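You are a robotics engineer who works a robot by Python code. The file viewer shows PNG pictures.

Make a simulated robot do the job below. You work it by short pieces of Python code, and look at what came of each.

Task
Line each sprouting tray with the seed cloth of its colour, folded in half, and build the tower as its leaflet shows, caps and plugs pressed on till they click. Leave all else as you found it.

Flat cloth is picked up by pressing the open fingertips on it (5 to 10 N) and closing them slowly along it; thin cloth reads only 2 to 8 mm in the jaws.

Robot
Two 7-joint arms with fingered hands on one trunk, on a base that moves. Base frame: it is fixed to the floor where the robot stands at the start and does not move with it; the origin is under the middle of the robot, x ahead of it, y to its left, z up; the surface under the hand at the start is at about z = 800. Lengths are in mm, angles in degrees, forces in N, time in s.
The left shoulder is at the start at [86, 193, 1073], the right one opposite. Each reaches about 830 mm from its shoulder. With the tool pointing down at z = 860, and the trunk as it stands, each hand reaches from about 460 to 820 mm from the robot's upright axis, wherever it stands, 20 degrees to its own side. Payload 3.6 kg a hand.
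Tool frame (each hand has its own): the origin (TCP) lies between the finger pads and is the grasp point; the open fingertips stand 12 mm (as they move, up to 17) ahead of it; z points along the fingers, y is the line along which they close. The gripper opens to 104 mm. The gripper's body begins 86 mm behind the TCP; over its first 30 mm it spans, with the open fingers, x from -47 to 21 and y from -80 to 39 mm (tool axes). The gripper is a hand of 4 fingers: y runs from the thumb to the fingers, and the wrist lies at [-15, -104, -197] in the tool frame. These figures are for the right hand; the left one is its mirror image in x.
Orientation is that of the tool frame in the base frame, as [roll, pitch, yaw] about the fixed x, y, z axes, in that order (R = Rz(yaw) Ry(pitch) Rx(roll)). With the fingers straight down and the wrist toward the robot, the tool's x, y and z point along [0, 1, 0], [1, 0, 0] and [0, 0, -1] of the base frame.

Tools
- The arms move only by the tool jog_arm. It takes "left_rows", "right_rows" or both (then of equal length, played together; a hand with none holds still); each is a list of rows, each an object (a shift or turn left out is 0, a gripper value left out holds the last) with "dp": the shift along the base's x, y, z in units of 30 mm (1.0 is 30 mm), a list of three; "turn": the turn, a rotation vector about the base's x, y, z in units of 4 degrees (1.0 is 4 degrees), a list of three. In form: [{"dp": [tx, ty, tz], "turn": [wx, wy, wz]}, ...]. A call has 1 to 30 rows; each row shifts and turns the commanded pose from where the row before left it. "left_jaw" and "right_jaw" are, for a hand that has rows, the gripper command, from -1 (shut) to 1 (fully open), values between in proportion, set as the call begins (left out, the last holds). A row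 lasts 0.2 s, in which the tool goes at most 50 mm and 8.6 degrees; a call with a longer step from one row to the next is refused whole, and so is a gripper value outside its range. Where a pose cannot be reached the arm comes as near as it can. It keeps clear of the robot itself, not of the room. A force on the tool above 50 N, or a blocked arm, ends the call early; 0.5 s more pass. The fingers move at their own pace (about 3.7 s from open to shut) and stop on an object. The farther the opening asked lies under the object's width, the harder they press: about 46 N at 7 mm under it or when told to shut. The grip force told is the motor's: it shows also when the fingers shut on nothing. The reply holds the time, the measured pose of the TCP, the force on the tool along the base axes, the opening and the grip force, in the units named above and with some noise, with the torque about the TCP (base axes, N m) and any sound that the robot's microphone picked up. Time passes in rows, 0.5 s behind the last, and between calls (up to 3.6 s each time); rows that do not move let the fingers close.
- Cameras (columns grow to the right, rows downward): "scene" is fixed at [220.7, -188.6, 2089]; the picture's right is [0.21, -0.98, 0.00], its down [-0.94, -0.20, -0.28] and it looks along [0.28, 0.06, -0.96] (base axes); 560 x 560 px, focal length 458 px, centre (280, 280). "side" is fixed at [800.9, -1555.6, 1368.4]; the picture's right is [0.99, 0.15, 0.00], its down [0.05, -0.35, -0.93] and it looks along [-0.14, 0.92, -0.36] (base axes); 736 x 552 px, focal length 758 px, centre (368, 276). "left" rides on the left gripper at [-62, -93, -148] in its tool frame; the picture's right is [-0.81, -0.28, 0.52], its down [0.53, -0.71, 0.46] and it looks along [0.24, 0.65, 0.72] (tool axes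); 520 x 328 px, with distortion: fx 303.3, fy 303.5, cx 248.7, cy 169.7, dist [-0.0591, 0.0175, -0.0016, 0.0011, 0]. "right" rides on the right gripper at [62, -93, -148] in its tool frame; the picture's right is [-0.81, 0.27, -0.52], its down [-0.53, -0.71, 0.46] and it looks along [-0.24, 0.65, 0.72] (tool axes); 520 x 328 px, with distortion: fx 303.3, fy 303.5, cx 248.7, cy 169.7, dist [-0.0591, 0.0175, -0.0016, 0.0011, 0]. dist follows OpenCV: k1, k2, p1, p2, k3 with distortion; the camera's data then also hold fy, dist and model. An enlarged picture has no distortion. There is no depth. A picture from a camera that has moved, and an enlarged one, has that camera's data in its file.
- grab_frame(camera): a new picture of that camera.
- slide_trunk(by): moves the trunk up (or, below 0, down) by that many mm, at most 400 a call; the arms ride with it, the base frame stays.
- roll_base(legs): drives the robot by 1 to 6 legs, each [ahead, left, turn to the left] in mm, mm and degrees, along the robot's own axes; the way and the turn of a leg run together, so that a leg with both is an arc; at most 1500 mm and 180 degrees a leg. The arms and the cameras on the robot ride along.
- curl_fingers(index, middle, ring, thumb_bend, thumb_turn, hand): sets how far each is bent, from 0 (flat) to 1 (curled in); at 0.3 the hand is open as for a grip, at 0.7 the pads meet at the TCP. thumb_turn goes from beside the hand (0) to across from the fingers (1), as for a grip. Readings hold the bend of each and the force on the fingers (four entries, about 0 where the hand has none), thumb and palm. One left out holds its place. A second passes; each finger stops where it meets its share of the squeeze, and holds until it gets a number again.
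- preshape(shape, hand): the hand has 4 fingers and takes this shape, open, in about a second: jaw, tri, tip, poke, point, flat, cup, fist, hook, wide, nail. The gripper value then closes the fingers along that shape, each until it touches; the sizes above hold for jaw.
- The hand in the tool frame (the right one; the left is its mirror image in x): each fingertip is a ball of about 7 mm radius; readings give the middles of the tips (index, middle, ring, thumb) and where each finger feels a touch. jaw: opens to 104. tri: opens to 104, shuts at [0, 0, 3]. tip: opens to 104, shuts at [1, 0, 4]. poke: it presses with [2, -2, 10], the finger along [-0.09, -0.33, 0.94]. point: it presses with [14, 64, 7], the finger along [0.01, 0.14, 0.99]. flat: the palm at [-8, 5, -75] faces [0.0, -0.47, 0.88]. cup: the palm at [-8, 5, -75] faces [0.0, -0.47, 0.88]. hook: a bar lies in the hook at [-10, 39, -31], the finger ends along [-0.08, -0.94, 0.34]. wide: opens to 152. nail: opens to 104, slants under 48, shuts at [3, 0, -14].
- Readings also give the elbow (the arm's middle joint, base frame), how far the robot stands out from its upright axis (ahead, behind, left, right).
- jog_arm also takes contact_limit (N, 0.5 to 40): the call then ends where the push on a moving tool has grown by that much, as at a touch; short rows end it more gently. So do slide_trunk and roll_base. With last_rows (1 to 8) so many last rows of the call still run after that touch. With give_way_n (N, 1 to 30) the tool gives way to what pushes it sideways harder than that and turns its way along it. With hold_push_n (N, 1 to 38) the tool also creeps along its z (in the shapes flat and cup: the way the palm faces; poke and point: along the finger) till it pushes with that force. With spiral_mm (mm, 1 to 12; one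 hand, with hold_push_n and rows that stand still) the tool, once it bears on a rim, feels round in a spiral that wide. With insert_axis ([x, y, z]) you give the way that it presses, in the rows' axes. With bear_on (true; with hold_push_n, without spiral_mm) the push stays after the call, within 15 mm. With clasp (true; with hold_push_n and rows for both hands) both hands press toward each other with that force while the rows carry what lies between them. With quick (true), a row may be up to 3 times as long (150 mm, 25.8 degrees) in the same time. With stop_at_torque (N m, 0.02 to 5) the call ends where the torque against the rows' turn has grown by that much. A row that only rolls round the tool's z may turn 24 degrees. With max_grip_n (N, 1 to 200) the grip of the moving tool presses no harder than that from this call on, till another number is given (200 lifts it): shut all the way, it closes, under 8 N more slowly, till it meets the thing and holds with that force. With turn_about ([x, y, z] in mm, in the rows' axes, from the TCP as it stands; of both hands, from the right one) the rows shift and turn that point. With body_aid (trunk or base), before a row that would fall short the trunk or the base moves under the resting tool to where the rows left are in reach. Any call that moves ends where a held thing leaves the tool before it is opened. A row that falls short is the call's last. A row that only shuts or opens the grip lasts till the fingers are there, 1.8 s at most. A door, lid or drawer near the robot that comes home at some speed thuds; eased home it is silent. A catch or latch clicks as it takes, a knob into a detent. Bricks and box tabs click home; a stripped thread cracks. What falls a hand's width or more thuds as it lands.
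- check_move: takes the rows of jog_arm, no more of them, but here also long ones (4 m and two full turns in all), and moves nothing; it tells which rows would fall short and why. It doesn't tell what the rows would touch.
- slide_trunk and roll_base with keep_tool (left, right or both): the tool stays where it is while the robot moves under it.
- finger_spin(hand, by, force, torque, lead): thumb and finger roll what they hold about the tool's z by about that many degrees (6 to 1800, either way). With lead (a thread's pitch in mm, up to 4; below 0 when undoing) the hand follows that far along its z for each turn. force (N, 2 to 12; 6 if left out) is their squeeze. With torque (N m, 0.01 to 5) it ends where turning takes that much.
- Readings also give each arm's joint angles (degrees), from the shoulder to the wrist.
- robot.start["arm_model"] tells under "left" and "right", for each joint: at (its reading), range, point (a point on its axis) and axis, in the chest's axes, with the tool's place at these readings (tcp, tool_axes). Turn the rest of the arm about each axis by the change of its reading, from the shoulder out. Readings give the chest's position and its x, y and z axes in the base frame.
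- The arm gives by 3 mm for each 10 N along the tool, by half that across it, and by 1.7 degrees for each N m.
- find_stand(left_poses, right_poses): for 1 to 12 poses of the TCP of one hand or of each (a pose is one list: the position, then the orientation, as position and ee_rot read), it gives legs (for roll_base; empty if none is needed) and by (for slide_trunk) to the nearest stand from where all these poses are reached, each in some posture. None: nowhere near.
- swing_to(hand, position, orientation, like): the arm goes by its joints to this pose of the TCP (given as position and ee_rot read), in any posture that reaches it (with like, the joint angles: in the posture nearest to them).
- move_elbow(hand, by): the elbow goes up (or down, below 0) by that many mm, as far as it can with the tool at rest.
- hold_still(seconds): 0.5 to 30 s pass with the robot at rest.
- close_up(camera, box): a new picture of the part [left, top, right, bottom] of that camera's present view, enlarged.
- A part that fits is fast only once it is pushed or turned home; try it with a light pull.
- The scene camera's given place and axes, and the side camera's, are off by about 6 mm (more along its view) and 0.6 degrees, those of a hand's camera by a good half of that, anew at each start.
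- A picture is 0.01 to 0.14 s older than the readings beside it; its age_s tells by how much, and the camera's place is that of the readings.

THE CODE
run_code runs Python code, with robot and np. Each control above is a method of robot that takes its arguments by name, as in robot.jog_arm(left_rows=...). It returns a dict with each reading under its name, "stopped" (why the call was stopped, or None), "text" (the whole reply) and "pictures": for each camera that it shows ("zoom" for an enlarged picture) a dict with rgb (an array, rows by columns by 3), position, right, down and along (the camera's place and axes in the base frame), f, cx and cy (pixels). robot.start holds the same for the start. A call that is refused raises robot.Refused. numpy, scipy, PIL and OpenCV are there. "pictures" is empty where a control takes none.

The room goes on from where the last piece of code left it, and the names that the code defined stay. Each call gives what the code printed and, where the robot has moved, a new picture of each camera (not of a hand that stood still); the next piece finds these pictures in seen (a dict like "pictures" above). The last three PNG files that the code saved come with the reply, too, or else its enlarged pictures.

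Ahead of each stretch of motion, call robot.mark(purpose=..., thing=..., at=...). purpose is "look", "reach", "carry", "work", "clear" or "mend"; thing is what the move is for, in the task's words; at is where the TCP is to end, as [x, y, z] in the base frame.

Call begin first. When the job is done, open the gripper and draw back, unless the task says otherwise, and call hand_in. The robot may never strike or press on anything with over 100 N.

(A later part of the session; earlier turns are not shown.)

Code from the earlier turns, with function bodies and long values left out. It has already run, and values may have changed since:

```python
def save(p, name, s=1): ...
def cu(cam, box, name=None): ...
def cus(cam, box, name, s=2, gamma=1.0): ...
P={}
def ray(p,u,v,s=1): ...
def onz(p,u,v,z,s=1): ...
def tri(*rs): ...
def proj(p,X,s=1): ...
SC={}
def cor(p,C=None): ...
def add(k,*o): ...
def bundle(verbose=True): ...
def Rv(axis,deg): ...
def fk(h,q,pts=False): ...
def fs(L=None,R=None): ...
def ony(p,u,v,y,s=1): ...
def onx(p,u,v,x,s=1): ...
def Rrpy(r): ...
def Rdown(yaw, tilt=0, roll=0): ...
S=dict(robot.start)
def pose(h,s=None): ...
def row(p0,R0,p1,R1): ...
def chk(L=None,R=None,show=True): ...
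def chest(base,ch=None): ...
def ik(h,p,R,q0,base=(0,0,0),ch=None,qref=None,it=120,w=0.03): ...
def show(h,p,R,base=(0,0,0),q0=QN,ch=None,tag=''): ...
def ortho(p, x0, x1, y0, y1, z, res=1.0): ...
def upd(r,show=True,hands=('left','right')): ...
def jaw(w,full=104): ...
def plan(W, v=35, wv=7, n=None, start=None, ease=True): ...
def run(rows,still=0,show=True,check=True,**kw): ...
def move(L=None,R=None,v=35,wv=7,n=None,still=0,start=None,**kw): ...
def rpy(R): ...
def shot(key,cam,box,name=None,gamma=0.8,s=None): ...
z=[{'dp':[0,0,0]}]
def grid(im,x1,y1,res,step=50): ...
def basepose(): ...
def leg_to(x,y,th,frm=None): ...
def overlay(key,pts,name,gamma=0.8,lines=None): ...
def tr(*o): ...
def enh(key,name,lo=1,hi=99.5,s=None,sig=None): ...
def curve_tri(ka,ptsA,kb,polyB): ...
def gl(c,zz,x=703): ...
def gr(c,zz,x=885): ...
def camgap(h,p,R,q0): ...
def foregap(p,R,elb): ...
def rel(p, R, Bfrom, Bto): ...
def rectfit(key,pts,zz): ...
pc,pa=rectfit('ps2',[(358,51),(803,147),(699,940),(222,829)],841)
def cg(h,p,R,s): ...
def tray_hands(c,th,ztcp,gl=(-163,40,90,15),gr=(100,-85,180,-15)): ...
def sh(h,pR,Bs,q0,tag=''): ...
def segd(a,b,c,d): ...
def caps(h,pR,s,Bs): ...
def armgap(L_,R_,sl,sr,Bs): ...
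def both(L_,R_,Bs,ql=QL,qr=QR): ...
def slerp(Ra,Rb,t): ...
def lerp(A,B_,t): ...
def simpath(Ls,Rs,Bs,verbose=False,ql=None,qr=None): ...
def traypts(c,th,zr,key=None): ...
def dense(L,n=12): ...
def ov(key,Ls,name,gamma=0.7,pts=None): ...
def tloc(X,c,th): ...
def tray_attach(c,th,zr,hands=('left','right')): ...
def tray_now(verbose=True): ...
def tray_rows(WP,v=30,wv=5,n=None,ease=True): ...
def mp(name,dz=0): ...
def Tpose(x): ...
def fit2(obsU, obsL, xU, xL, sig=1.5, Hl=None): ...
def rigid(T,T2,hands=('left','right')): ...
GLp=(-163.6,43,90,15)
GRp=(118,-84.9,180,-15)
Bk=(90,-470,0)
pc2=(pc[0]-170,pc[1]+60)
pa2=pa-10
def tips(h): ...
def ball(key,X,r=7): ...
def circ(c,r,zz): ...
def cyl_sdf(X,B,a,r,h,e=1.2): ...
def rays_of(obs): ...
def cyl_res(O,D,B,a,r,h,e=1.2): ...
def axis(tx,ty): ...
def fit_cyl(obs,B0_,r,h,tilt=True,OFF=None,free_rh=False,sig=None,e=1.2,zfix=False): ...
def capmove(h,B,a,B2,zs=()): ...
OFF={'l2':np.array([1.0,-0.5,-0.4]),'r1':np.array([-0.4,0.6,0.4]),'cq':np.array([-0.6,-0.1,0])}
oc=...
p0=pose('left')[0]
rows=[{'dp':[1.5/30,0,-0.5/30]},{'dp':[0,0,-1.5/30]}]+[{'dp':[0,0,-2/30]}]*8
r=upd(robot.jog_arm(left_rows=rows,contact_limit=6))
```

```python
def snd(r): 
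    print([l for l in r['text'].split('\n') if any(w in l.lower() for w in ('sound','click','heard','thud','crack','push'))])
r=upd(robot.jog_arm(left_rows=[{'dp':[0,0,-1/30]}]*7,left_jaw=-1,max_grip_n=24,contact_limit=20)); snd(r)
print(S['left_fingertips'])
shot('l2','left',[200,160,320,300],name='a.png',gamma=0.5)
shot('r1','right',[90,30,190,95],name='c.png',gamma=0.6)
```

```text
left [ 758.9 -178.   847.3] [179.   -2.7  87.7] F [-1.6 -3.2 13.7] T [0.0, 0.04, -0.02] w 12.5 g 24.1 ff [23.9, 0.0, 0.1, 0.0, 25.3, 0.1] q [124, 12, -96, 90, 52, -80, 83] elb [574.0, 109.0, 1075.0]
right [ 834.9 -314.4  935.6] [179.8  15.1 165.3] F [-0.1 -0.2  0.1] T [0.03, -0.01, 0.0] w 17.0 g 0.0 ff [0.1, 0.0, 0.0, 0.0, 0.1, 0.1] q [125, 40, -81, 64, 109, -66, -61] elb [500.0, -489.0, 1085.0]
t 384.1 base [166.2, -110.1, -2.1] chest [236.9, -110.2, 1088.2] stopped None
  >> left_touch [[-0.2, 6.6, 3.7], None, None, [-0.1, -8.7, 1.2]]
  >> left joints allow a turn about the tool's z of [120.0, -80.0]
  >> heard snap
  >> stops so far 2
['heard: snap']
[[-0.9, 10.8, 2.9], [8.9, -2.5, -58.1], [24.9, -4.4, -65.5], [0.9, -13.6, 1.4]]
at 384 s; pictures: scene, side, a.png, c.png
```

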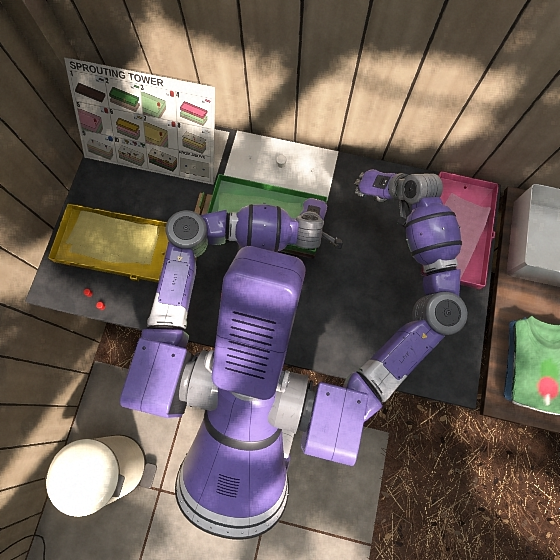

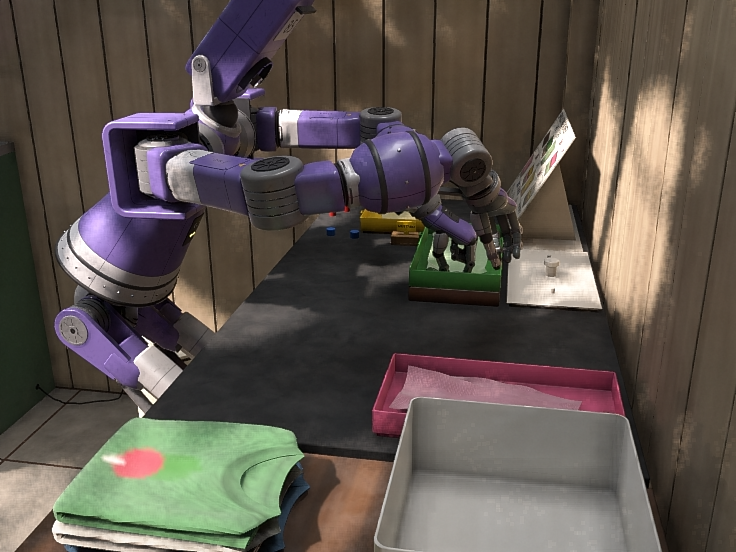

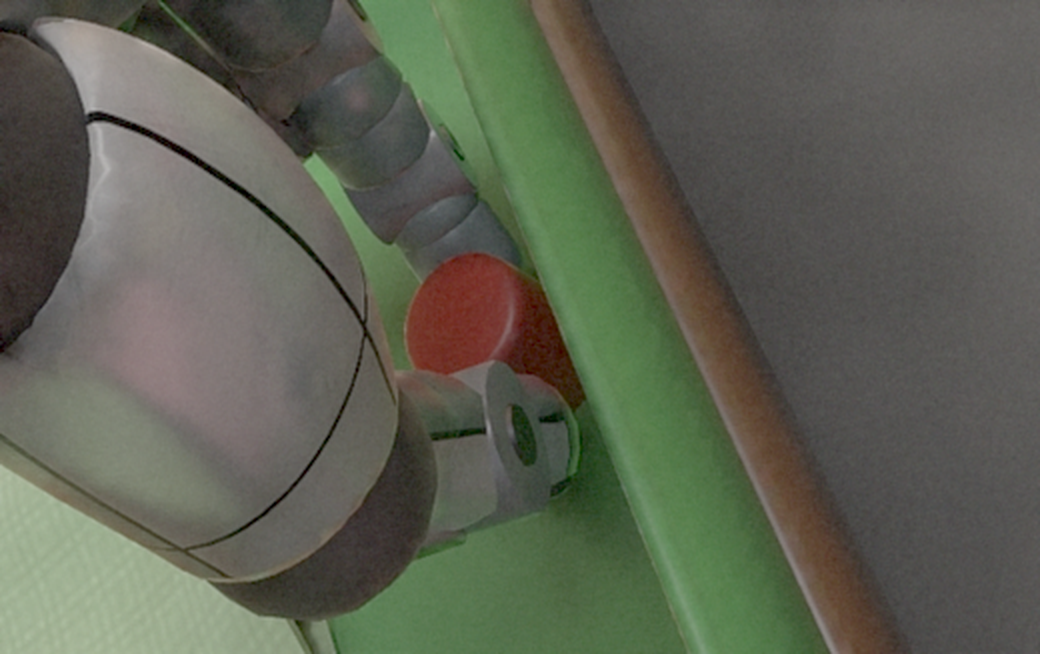

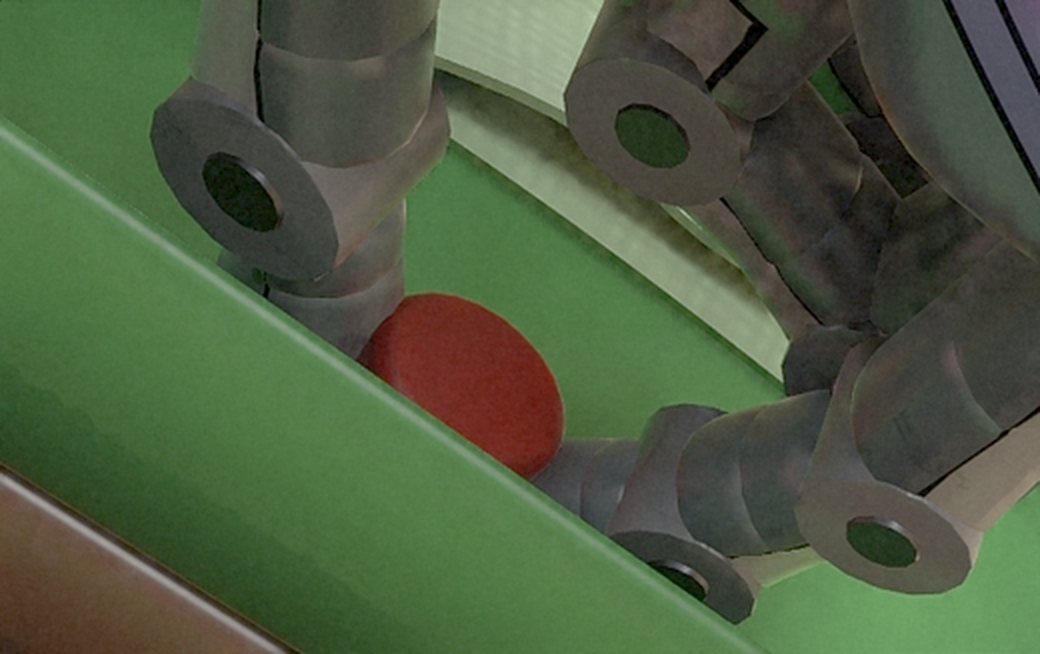

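```python
shot('e0','side',[400,255,510,315])
r=upd(robot.jog_arm(left_rows=[{'dp':[0,0.3/30,2.2/30]}]*3+z*2,max_grip_n=14)); snd(r)
shot('e1','side',[400,255,510,315],name='a.png',gamma=0.6)
shot('r1','right',[90,30,190,95],name='c.png',gamma=0.6)
```

```text
left [ 758.7 -176.4  848.2] [179.3  -2.8  87.7] F [-0.2 -2.9  4.1] T [0.0, 0.05, -0.03] w 13.6 g 13.7 ff [13.5, 0.0, 0.0, 0.1, 14.1, 0.0] q [124, 13, -96, 91, 52, -80, 82] elb [574.0, 110.0, 1076.0]
right [ 835.6 -314.5  935.2] [179.8  15.1 165.3] F [-0.2 -0.4 -0.1] T [0.05, -0.01, 0.01] w 17.0 g 0.1 ff [0.0, 0.0, 0.0, 0.0, 0.0, 0.1] q [125, 40, -81, 64, 109, -66, -61] elb [500.0, -489.0, 1085.0]
t 385.4 base [166.2, -110.1, -2.1] chest [237.9, -110.2, 1088.1] stopped None
  >> left_mean force [0.14, -2.94, 4.29]
  >> left_touch [[-0.9, 7.1, 2.7], None, None, [-2.2, -8.8, 3.3]]
  >> right_mean force [-0.18, -0.37, 0.03]
  >> left joints allow a turn about the tool's z of [120.0, -80.0]
  >> stops so far 2
[]
at 385 s; pictures: scene, side, a.png, c.png
```

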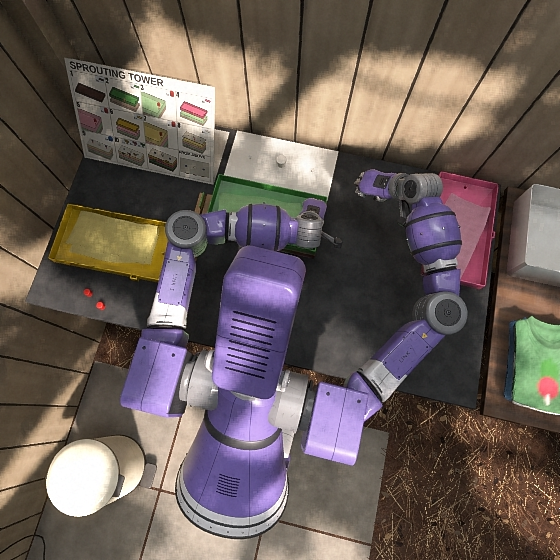

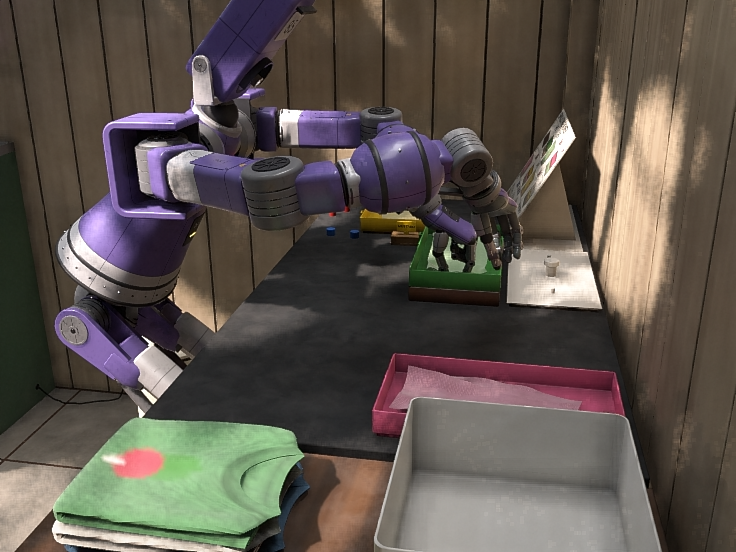

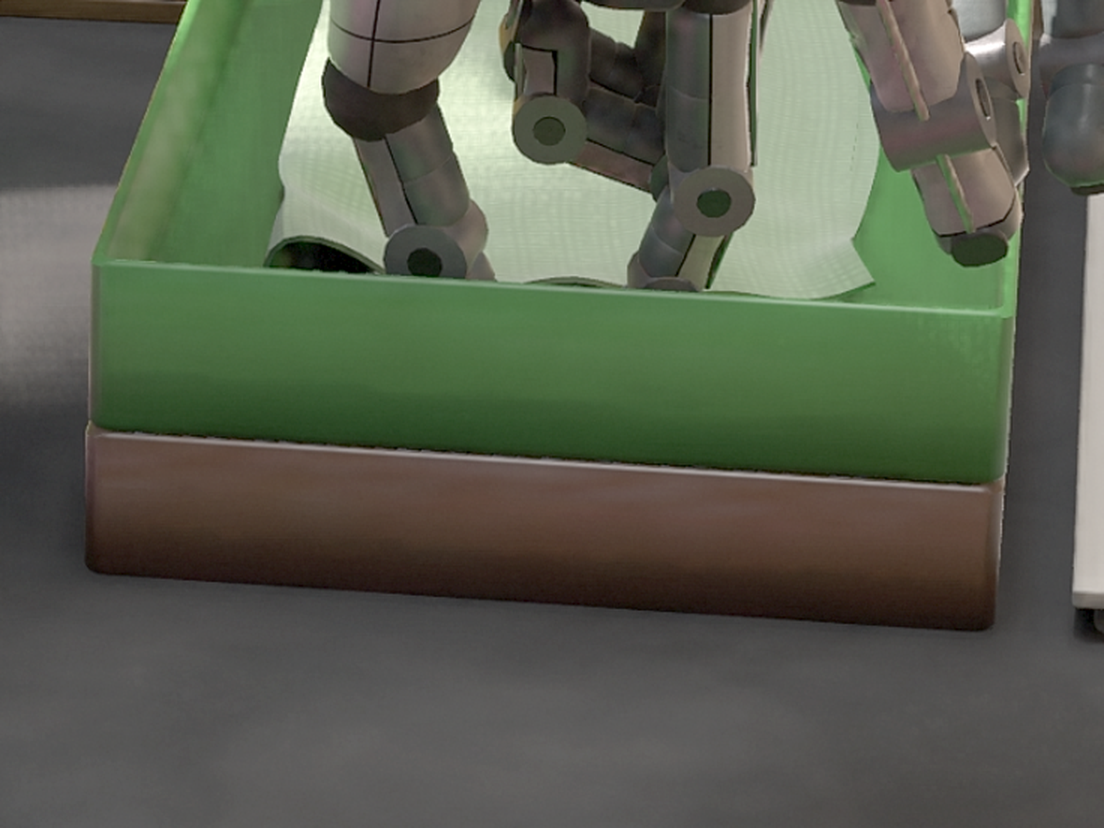

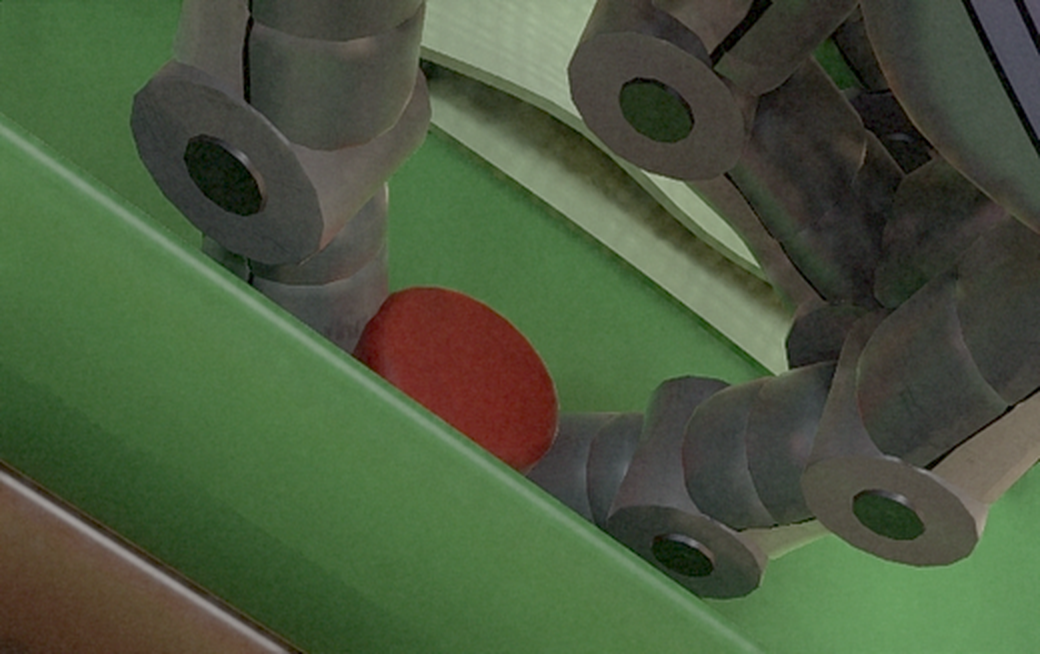

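```python
r=upd(robot.jog_arm(left_rows=[{'dp':[0,-0.7/30,2.25/30]}]*2+z*2)); snd(r)
shot('e1','side',[400,255,510,315],name='a.png',gamma=0.6)
shot('r1','right',[90,30,190,95],name='c.png',gamma=0.6)
```

```text
left [ 758.9 -176.6  850.2] [179.4  -2.9  87.8] F [ 0.  -1.2 -1.1] T [-0.01, 0.07, -0.02] w 14.1 g 13.9 ff [12.8, 0.0, 0.0, 0.0, 13.4, 0.0] q [124, 12, -96, 90, 53, -80, 82] elb [574.0, 109.0, 1077.0]
right [ 836.  -314.3  935. ] [179.8  15.  165.3] F [-0.1 -0.3  0. ] T [0.03, -0.01, 0.0] w 17.0 g 0.0 ff [0.0, 0.0, 0.0, 0.0, 0.0, 0.0] q [125, 40, -81, 64, 109, -66, -61] elb [500.0, -489.0, 1085.0]
t 386.4 base [166.2, -110.1, -2.1] chest [238.2, -110.1, 1088.0] stopped None
  >> left_mean force [0.06, -1.34, -1.17]
  >> left_touch [[-1.1, 6.9, 3.2], None, None, [-1.3, -9.1, 2.3]]
  >> right_mean force [-0.19, -0.36, 0.04]
  >> left joints allow a turn about the tool's z of [120.0, -80.0]
  >> stops so far 2
[]
at 386 s; pictures: scene, side, a.png, c.png
```

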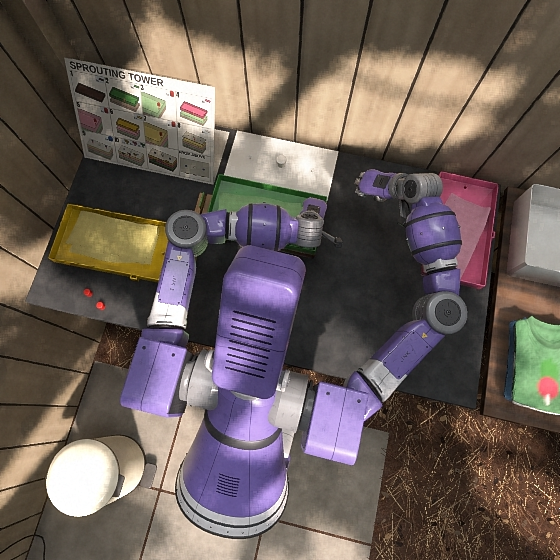

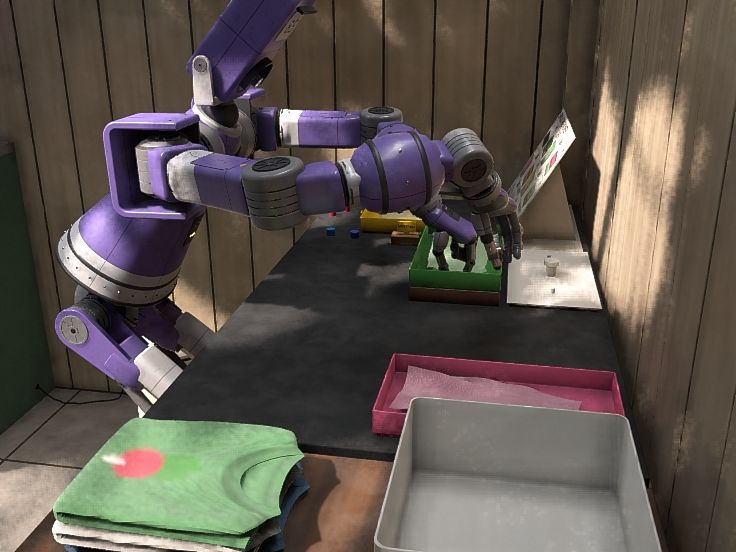

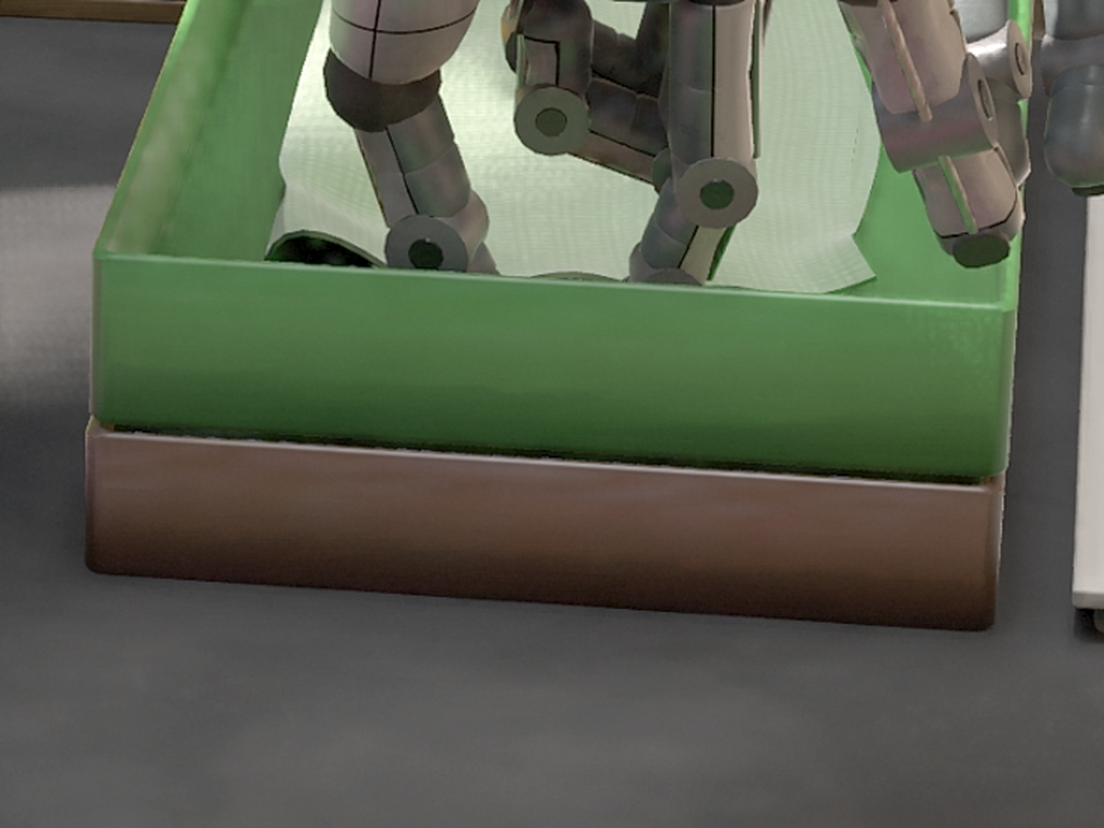

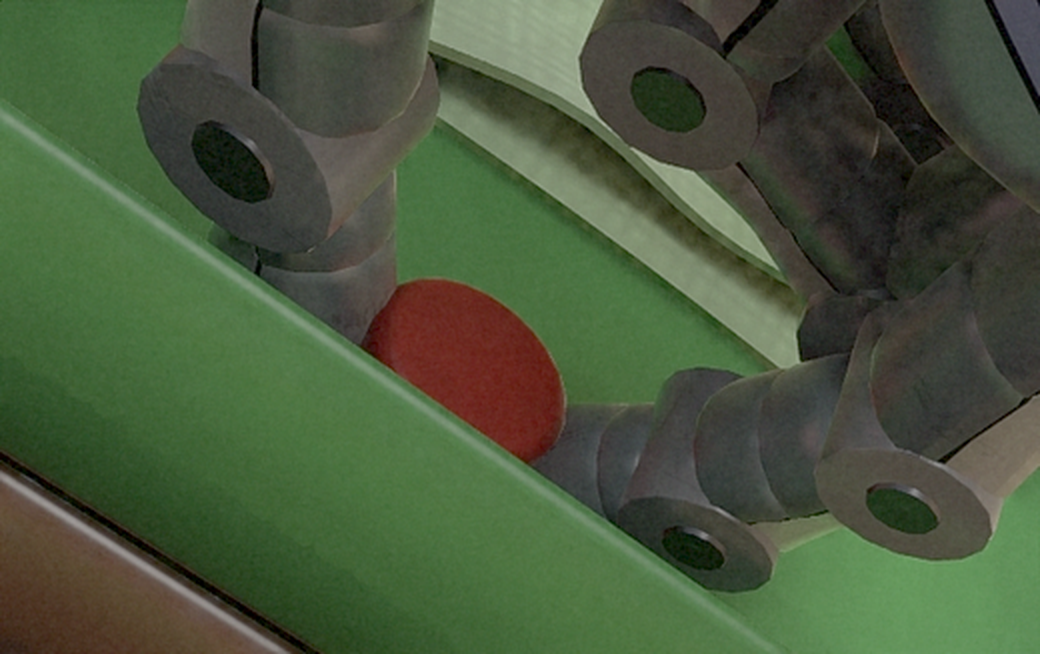

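```python
robot.mark(purpose='clear',thing='red cap',at=[752,-205,910])
r=upd(robot.jog_arm(left_rows=[{'dp':[0,0,-2.3/30]}]),False)
r=upd(robot.jog_arm(left_rows=z*3+[{'dp':[0,0,8/30]},{'dp':[0,0,18/30]}],left_jaw=jaw(32)),False); snd(r)
B0=basepose(); Lp=rel(*tray_hands(pc,pa,912,GLp,GRp)[0],B0,Bk); l0=pose('left'); print(Lp[0])
robot.mark(purpose='reach',thing='pink sprouting tray',at=[678,-551,829])
r=move(L=[([757,-180,900],l0[1]),Lp],v=25,wv=6)
shot('r1','right',[40,20,240,140],name='c.png')
shot('l2','left',[200,130,360,328],name='b.png',gamma=0.6)
r=upd(robot.preshape(shape='jaw',hand='left'),False)
r=upd(robot.roll_base(legs=[leg_to(*Bk)]))
shot('l1','left',[150,60,520,328]); ov('l1',[traypts(pc,pa,841)],'a.png')
```

```text
[]
[ 750.85 -212.64  912.  ]
left [ 750.9 -212.4  911.5] [-179.9  -15.    85.5] F [0.4 0.1 0. ] T [-0.02, 0.04, -0.01] w 33.8 g 0.0 ff [0.0, 0.0, 0.0, 0.1, 0.0, 0.0] q [132, 0, -95, 79, 60, -91, 72] elb [570.0, 39.0, 1118.0]
t 390.7 base [166.2, -110.1, -2.1] chest [238.5, -110.1, 1086.3] stopped None
  >> left joints allow a turn about the tool's z of [100.0, -50.0]
  >> stops so far 2
left [ 679.7 -546.2  911.8] [-179.9  -14.9   87.8] F [ 0.4 -0.1  0. ] T [0.01, 0.06, 0.01] w 98.2 g 0.0 ff [0.0, 0.0, 0.1, 0.1, 0.1, 0.0] q [132, 0, -95, 79, 60, -91, 72] elb [489.0, -302.0, 1118.0]
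right [ 768.8 -644.1  934.8] [179.8  15.  167.6] F [-0.1 -0.4  0. ] T [0.05, -0.01, 0.0] w 17.0 g 0.1 ff [0.1, 0.0, 0.1, 0.0, 0.0, 0.0] q [125, 40, -81, 64, 109, -66, -61] elb [440.0, -832.0, 1084.0]
t 395.5 base [94.4, -465.1, 0.3] chest [163.7, -464.0, 1086.3] stopped None
  >> stops so far 2
at 396 s; pictures: scene, right, left, side, c.png, b.png, a.png
```

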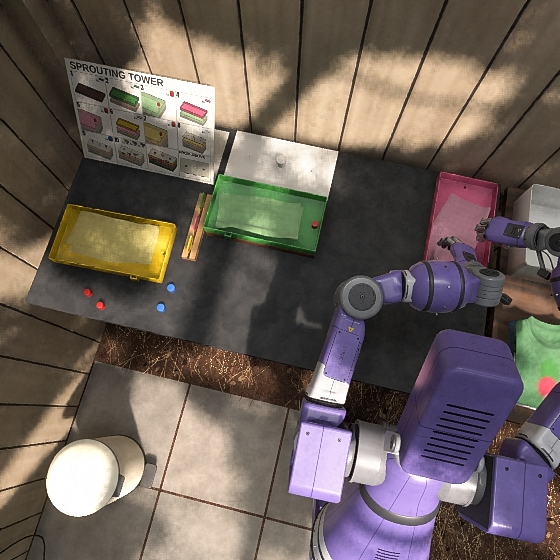

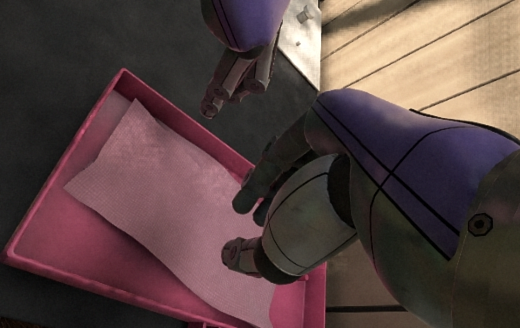

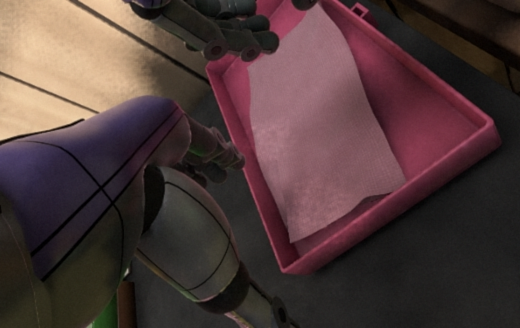

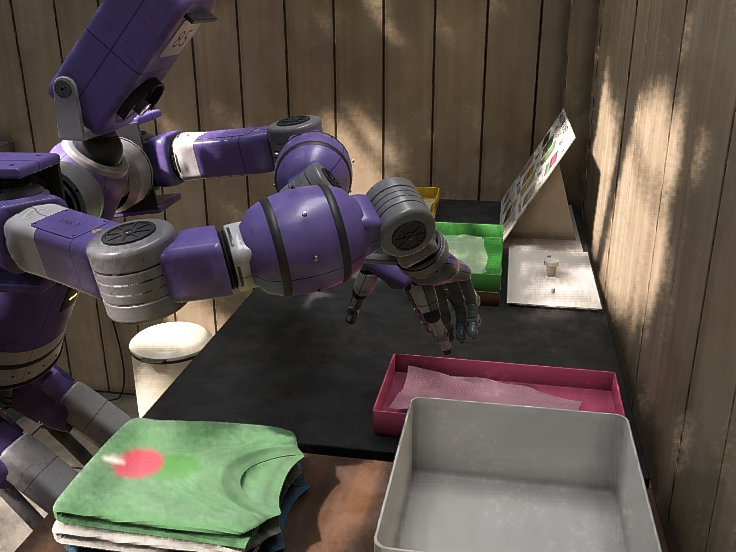

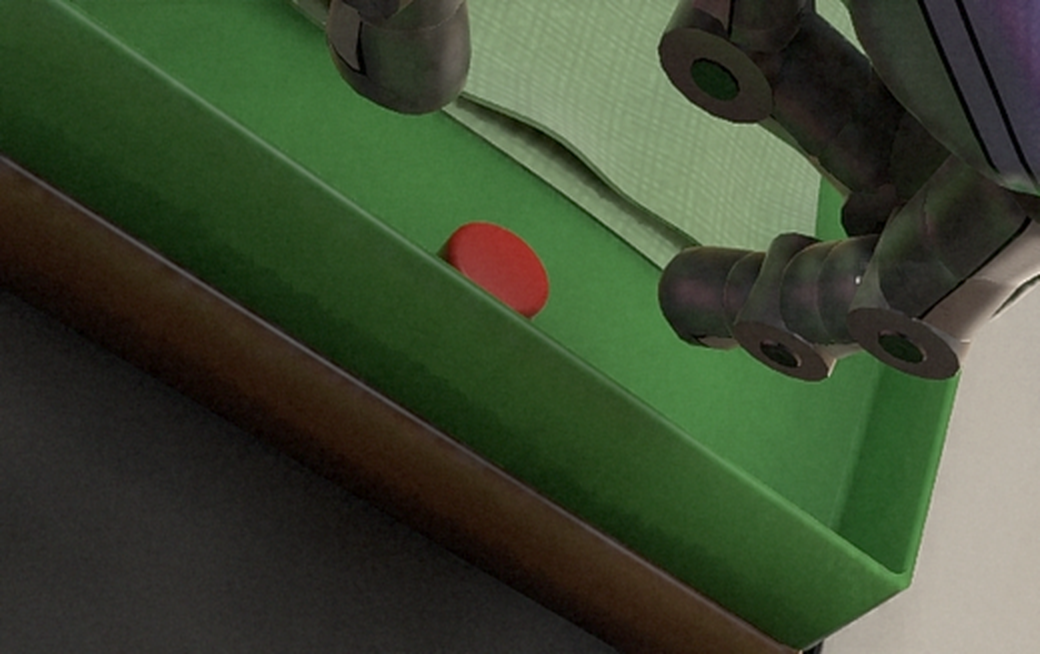

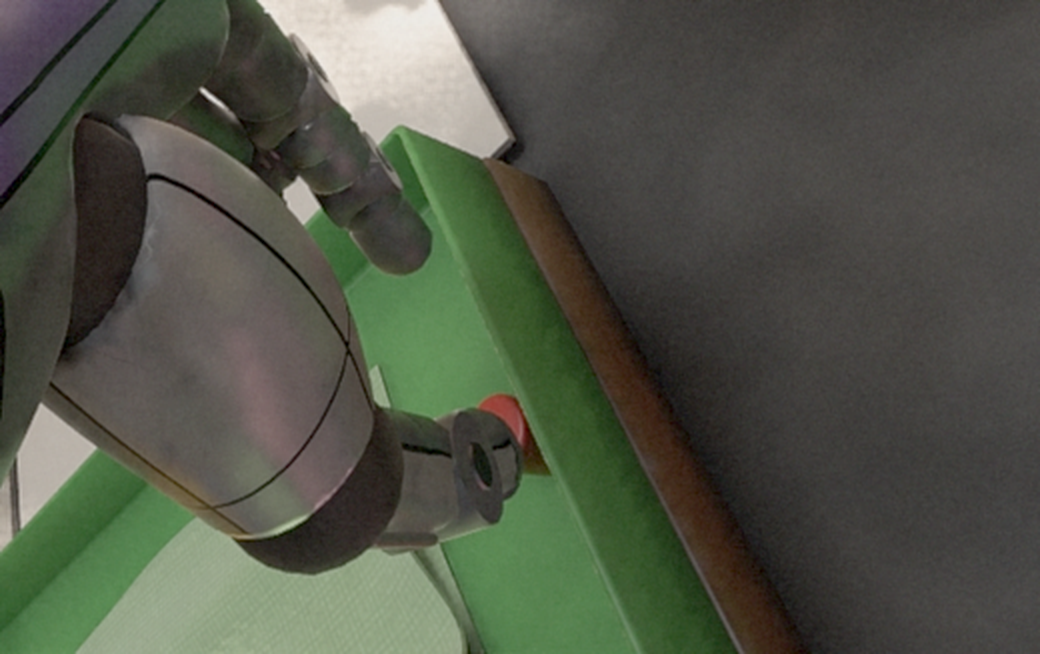

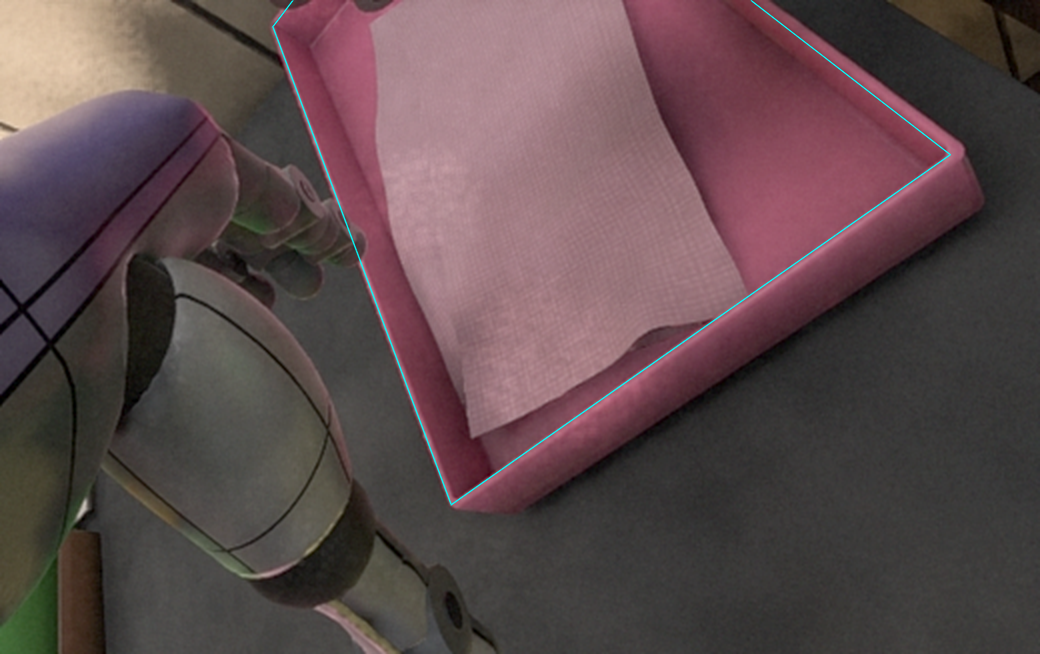

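```python
X,e=tr(('l1',471,438),('ps2',249,786)); print(X,e,tloc(X,pc,pa))
polyS=[(249,786),(300,806),(350,825),(405,839),(440,845),(465,865),(490,885)]
def curve_tri2(ka,ptsA,kb,polyB):
    Bq_=np.array(polyB,float); tt=np.linspace(0,len(Bq_)-1,300); Bi=np.stack([np.interp(tt,np.arange(len(Bq_)),Bq_[:,i]) for i in (0,1)],1)
    rb=[ray(cor(P[kb]),u,v,SC[kb]) for u,v in Bi]; out=[]
    for u,v in ptsA:
        ra=ray(cor(P[ka]),u,v,SC[ka]); c=[tri(ra,r_) for r_ in rb]; i=int(np.argmin([np.linalg.norm(np.cross(x_-ra[0],ra[1])) for x_,e in c])); out.append(c[i][0])
    return out
for X in curve_tri2('l1',[(520,417),(570,392),(615,362),(650,332)],'ps2',polyS): print(tloc(X,pc,pa))
print([tloc(onz(cor(P['l1']),u,v,841,2),pc,pa) for u,v in [(967,152),(451,509),(272,27)]])
```

```text
[ 702.22 -518.03  827.23] [0.6 0.6] [-140.9   77.1  827.2]
[-189.3   12.2  912.6]
[-182.7    6.6  895. ]
[-171.     1.8  869.7]
[-135.5    7.1  799.3]
[array([-166.2,  -89. ,  841. ]), array([-165.6,   87.1,  841. ]), array([164.,  87., 841.])]
at 396 s; pictures: none, as the robot has not moved
```

```python
GLp=(-164.6,43,90,15)
L1=tray_hands(pc,pa,858,GLp,GRp)[0]; L2=tray_hands(pc,pa,829,GLp,GRp)[0]
r=move(L=[L1],n=13,left_jaw=jaw(13),show=False); print(S['left_width'])
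if S['left_width']>18: r=upd(robot.jog_arm(left_rows=z*2,left_jaw=jaw(13)),False); print(S['left_width'])
r=move(L=[L2],v=12)
if not r['stopped'] and np.linalg.norm(S['left_wrist_force'])<2.5:
    r=upd(robot.jog_arm(left_rows=z*4,left_jaw=-1,max_grip_n=25)); print(S['left_fingertips'])
shot('l1','left',[150,60,520,328]); ov('l1',[traypts(pc,pa,841)],'a.png')
shot('r1','right',[0,40,300,328]); ov('r1',[traypts(pc,pa,841)],'b.png')
```

```text
11.4
left [ 677.  -551.1  828.9] [-179.9  -14.9   87.3] F [ 0.7 -0.3 -0.2] T [0.05, 0.09, 0.03] w 11.4 g 0.0 ff [0.0, 0.0, 0.1, 0.1, 0.1, 0.0] q [122, -2, -98, 78, 51, -88, 75] elb [491.0, -307.0, 1062.0]
t 399.9 base [94.4, -465.2, 0.3] chest [163.7, -463.9, 1085.7] stopped None
  >> left joints allow a turn about the tool's z of [110.0, -50.0]
  >> stops so far 2
left [ 676.7 -551.5  828.6] [-179.9  -14.9   87.2] F [ 0.5 -0.3 -0.1] T [0.02, 0.08, -0.06] w 0.0 g 25.2 ff [13.4, 7.2, 3.0, 0.0, 23.9, 0.1] q [122, -1, -98, 78, 51, -88, 75] elb [491.0, -307.0, 1062.0]
right [ 768.7 -644.1  934.9] [179.8  15.  167.6] F [-0.2  0.   0.1] T [-0.02, -0.02, -0.02] w 17.0 g 0.1 ff [0.0, 0.0, 0.0, 0.1, 0.0, 0.0] q [125, 40, -81, 64, 109, -66, -61] elb [440.0, -832.0, 1084.0]
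t 401.1 base [94.4, -465.2, 0.3] chest [163.7, -463.9, 1085.7] stopped None
  >> left_mean force [0.81, -0.37, 0.05]
  >> left_touch [[-7.5, 1.0, 3.8], [10.3, 1.1, 4.4], [26.5, 0.1, -0.8], [-0.8, -2.3, 2.8]]
  >> right_mean force [-0.35, -0.16, 0.1]
  >> left joints allow a turn about the tool's z of [110.0, -50.0]
  >> stops so far 2
[[-7.1, 4.7, 3.6], [10.9, 5.0, 4.0], [27.4, 5.3, 0.7], [-0.4, -7.1, 3.0]]
at 401 s; pictures: scene, left, side, a.png, b.png
```

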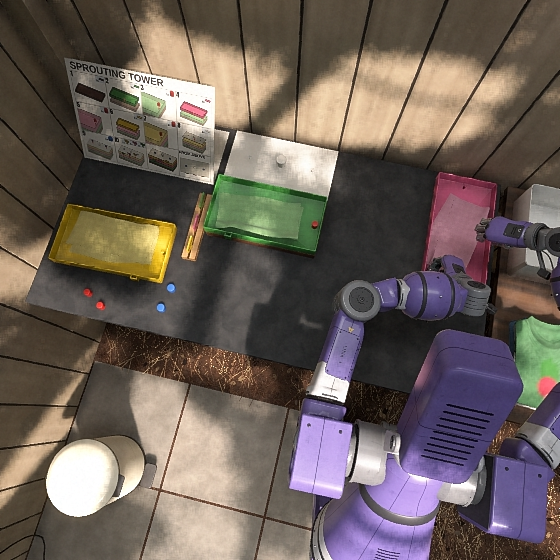

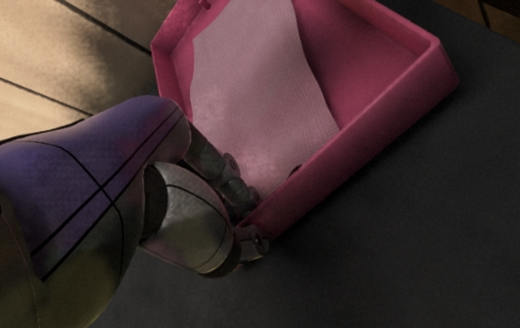

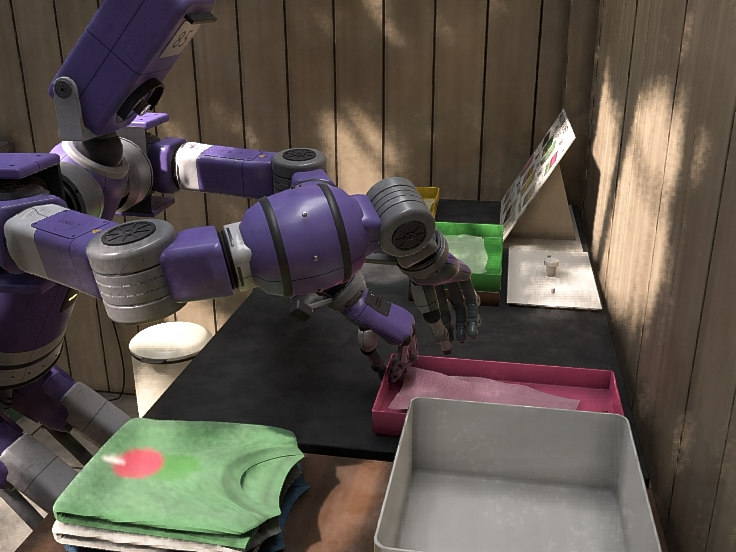

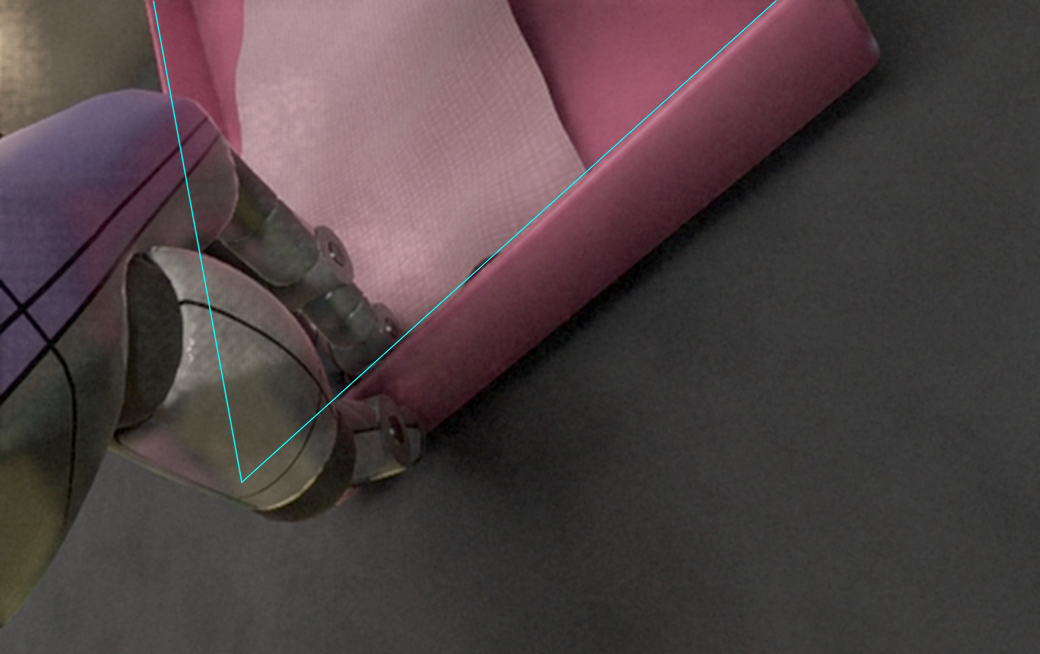

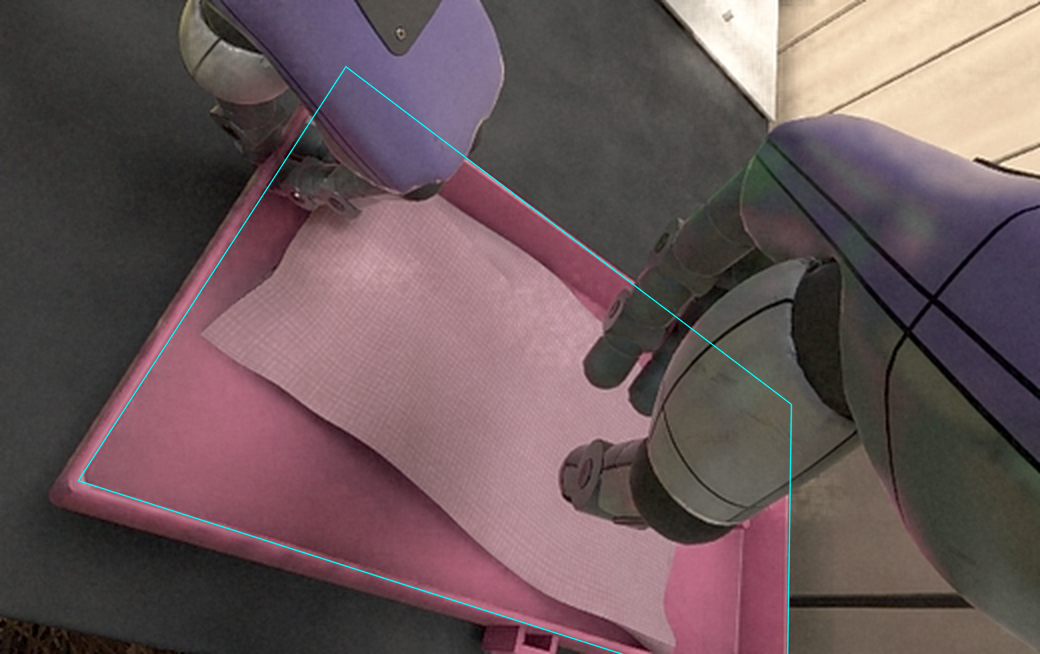

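```python
tray_attach((pc[0]-2,pc[1]),pa,841,hands=('left',))
robot.mark(purpose='carry',thing='pink sprouting tray',at=[519,-461,829])
rows,PS=tray_rows([(pc2[0],pc2[1],841,pa2)],v=16,wv=2)
N=len(rows['left'])
rows['right']=plan({'right':[tray_hands(pc2,pa2,882,GLp,GRp)[1]]},n=N)['right']
r=run(rows,right_jaw=jaw(18)); c,th=tray_now()
shot('l1','left',[150,0,520,328]); ov('l1',[traypts(c,th,841)],'a.png')
shot('r1','right',[0,0,370,328]); ov('r1',[traypts(c,th,841)],'b.png')
shot('gd','side',[260,290,560,450]); ov('gd',[traypts(c,th,841)],'c.png')
```

```text
left [ 519.5 -463.9  828.7] [179.8 -14.9  77.8] F [ 0.7 -0.3 -0.1] T [0.01, 0.02, 0.03] w 0.0 g 25.2 ff [15.9, 6.4, 1.6, 0.0, 23.9, 0.1] q [123, 18, -100, 129, 47, -101, 92] elb [485.0, -200.0, 1063.0]
right [ 766.3 -649.1  881.8] [179.8  15.  167.6] F [-0.3 -0.2  0. ] T [0.02, -0.04, -0.01] w 17.0 g 0.1 ff [0.1, 0.1, 0.1, 0.1, 0.1, 0.0] q [119, 41, -80, 66, 108, -62, -63] elb [435.0, -839.0, 1057.0]
t 404.6 base [94.4, -465.2, 0.3] chest [163.6, -464.0, 1086.2] stopped None
  >> left_touch [[-7.5, 2.2, 4.5], [8.7, 0.0, 2.3], [26.8, -1.8, -0.9], [-1.6, -2.3, 3.4]]
  >> left joints allow a turn about the tool's z of [250.0, -80.0]
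  >> right joints allow a turn about the tool's z of [210.0, -40.0]
  >> stops so far 2
tray [ 669.9 -539.4  841.9] -12.00
at 405 s; pictures: scene, right, left, side, a.png, b.png, c.png
```

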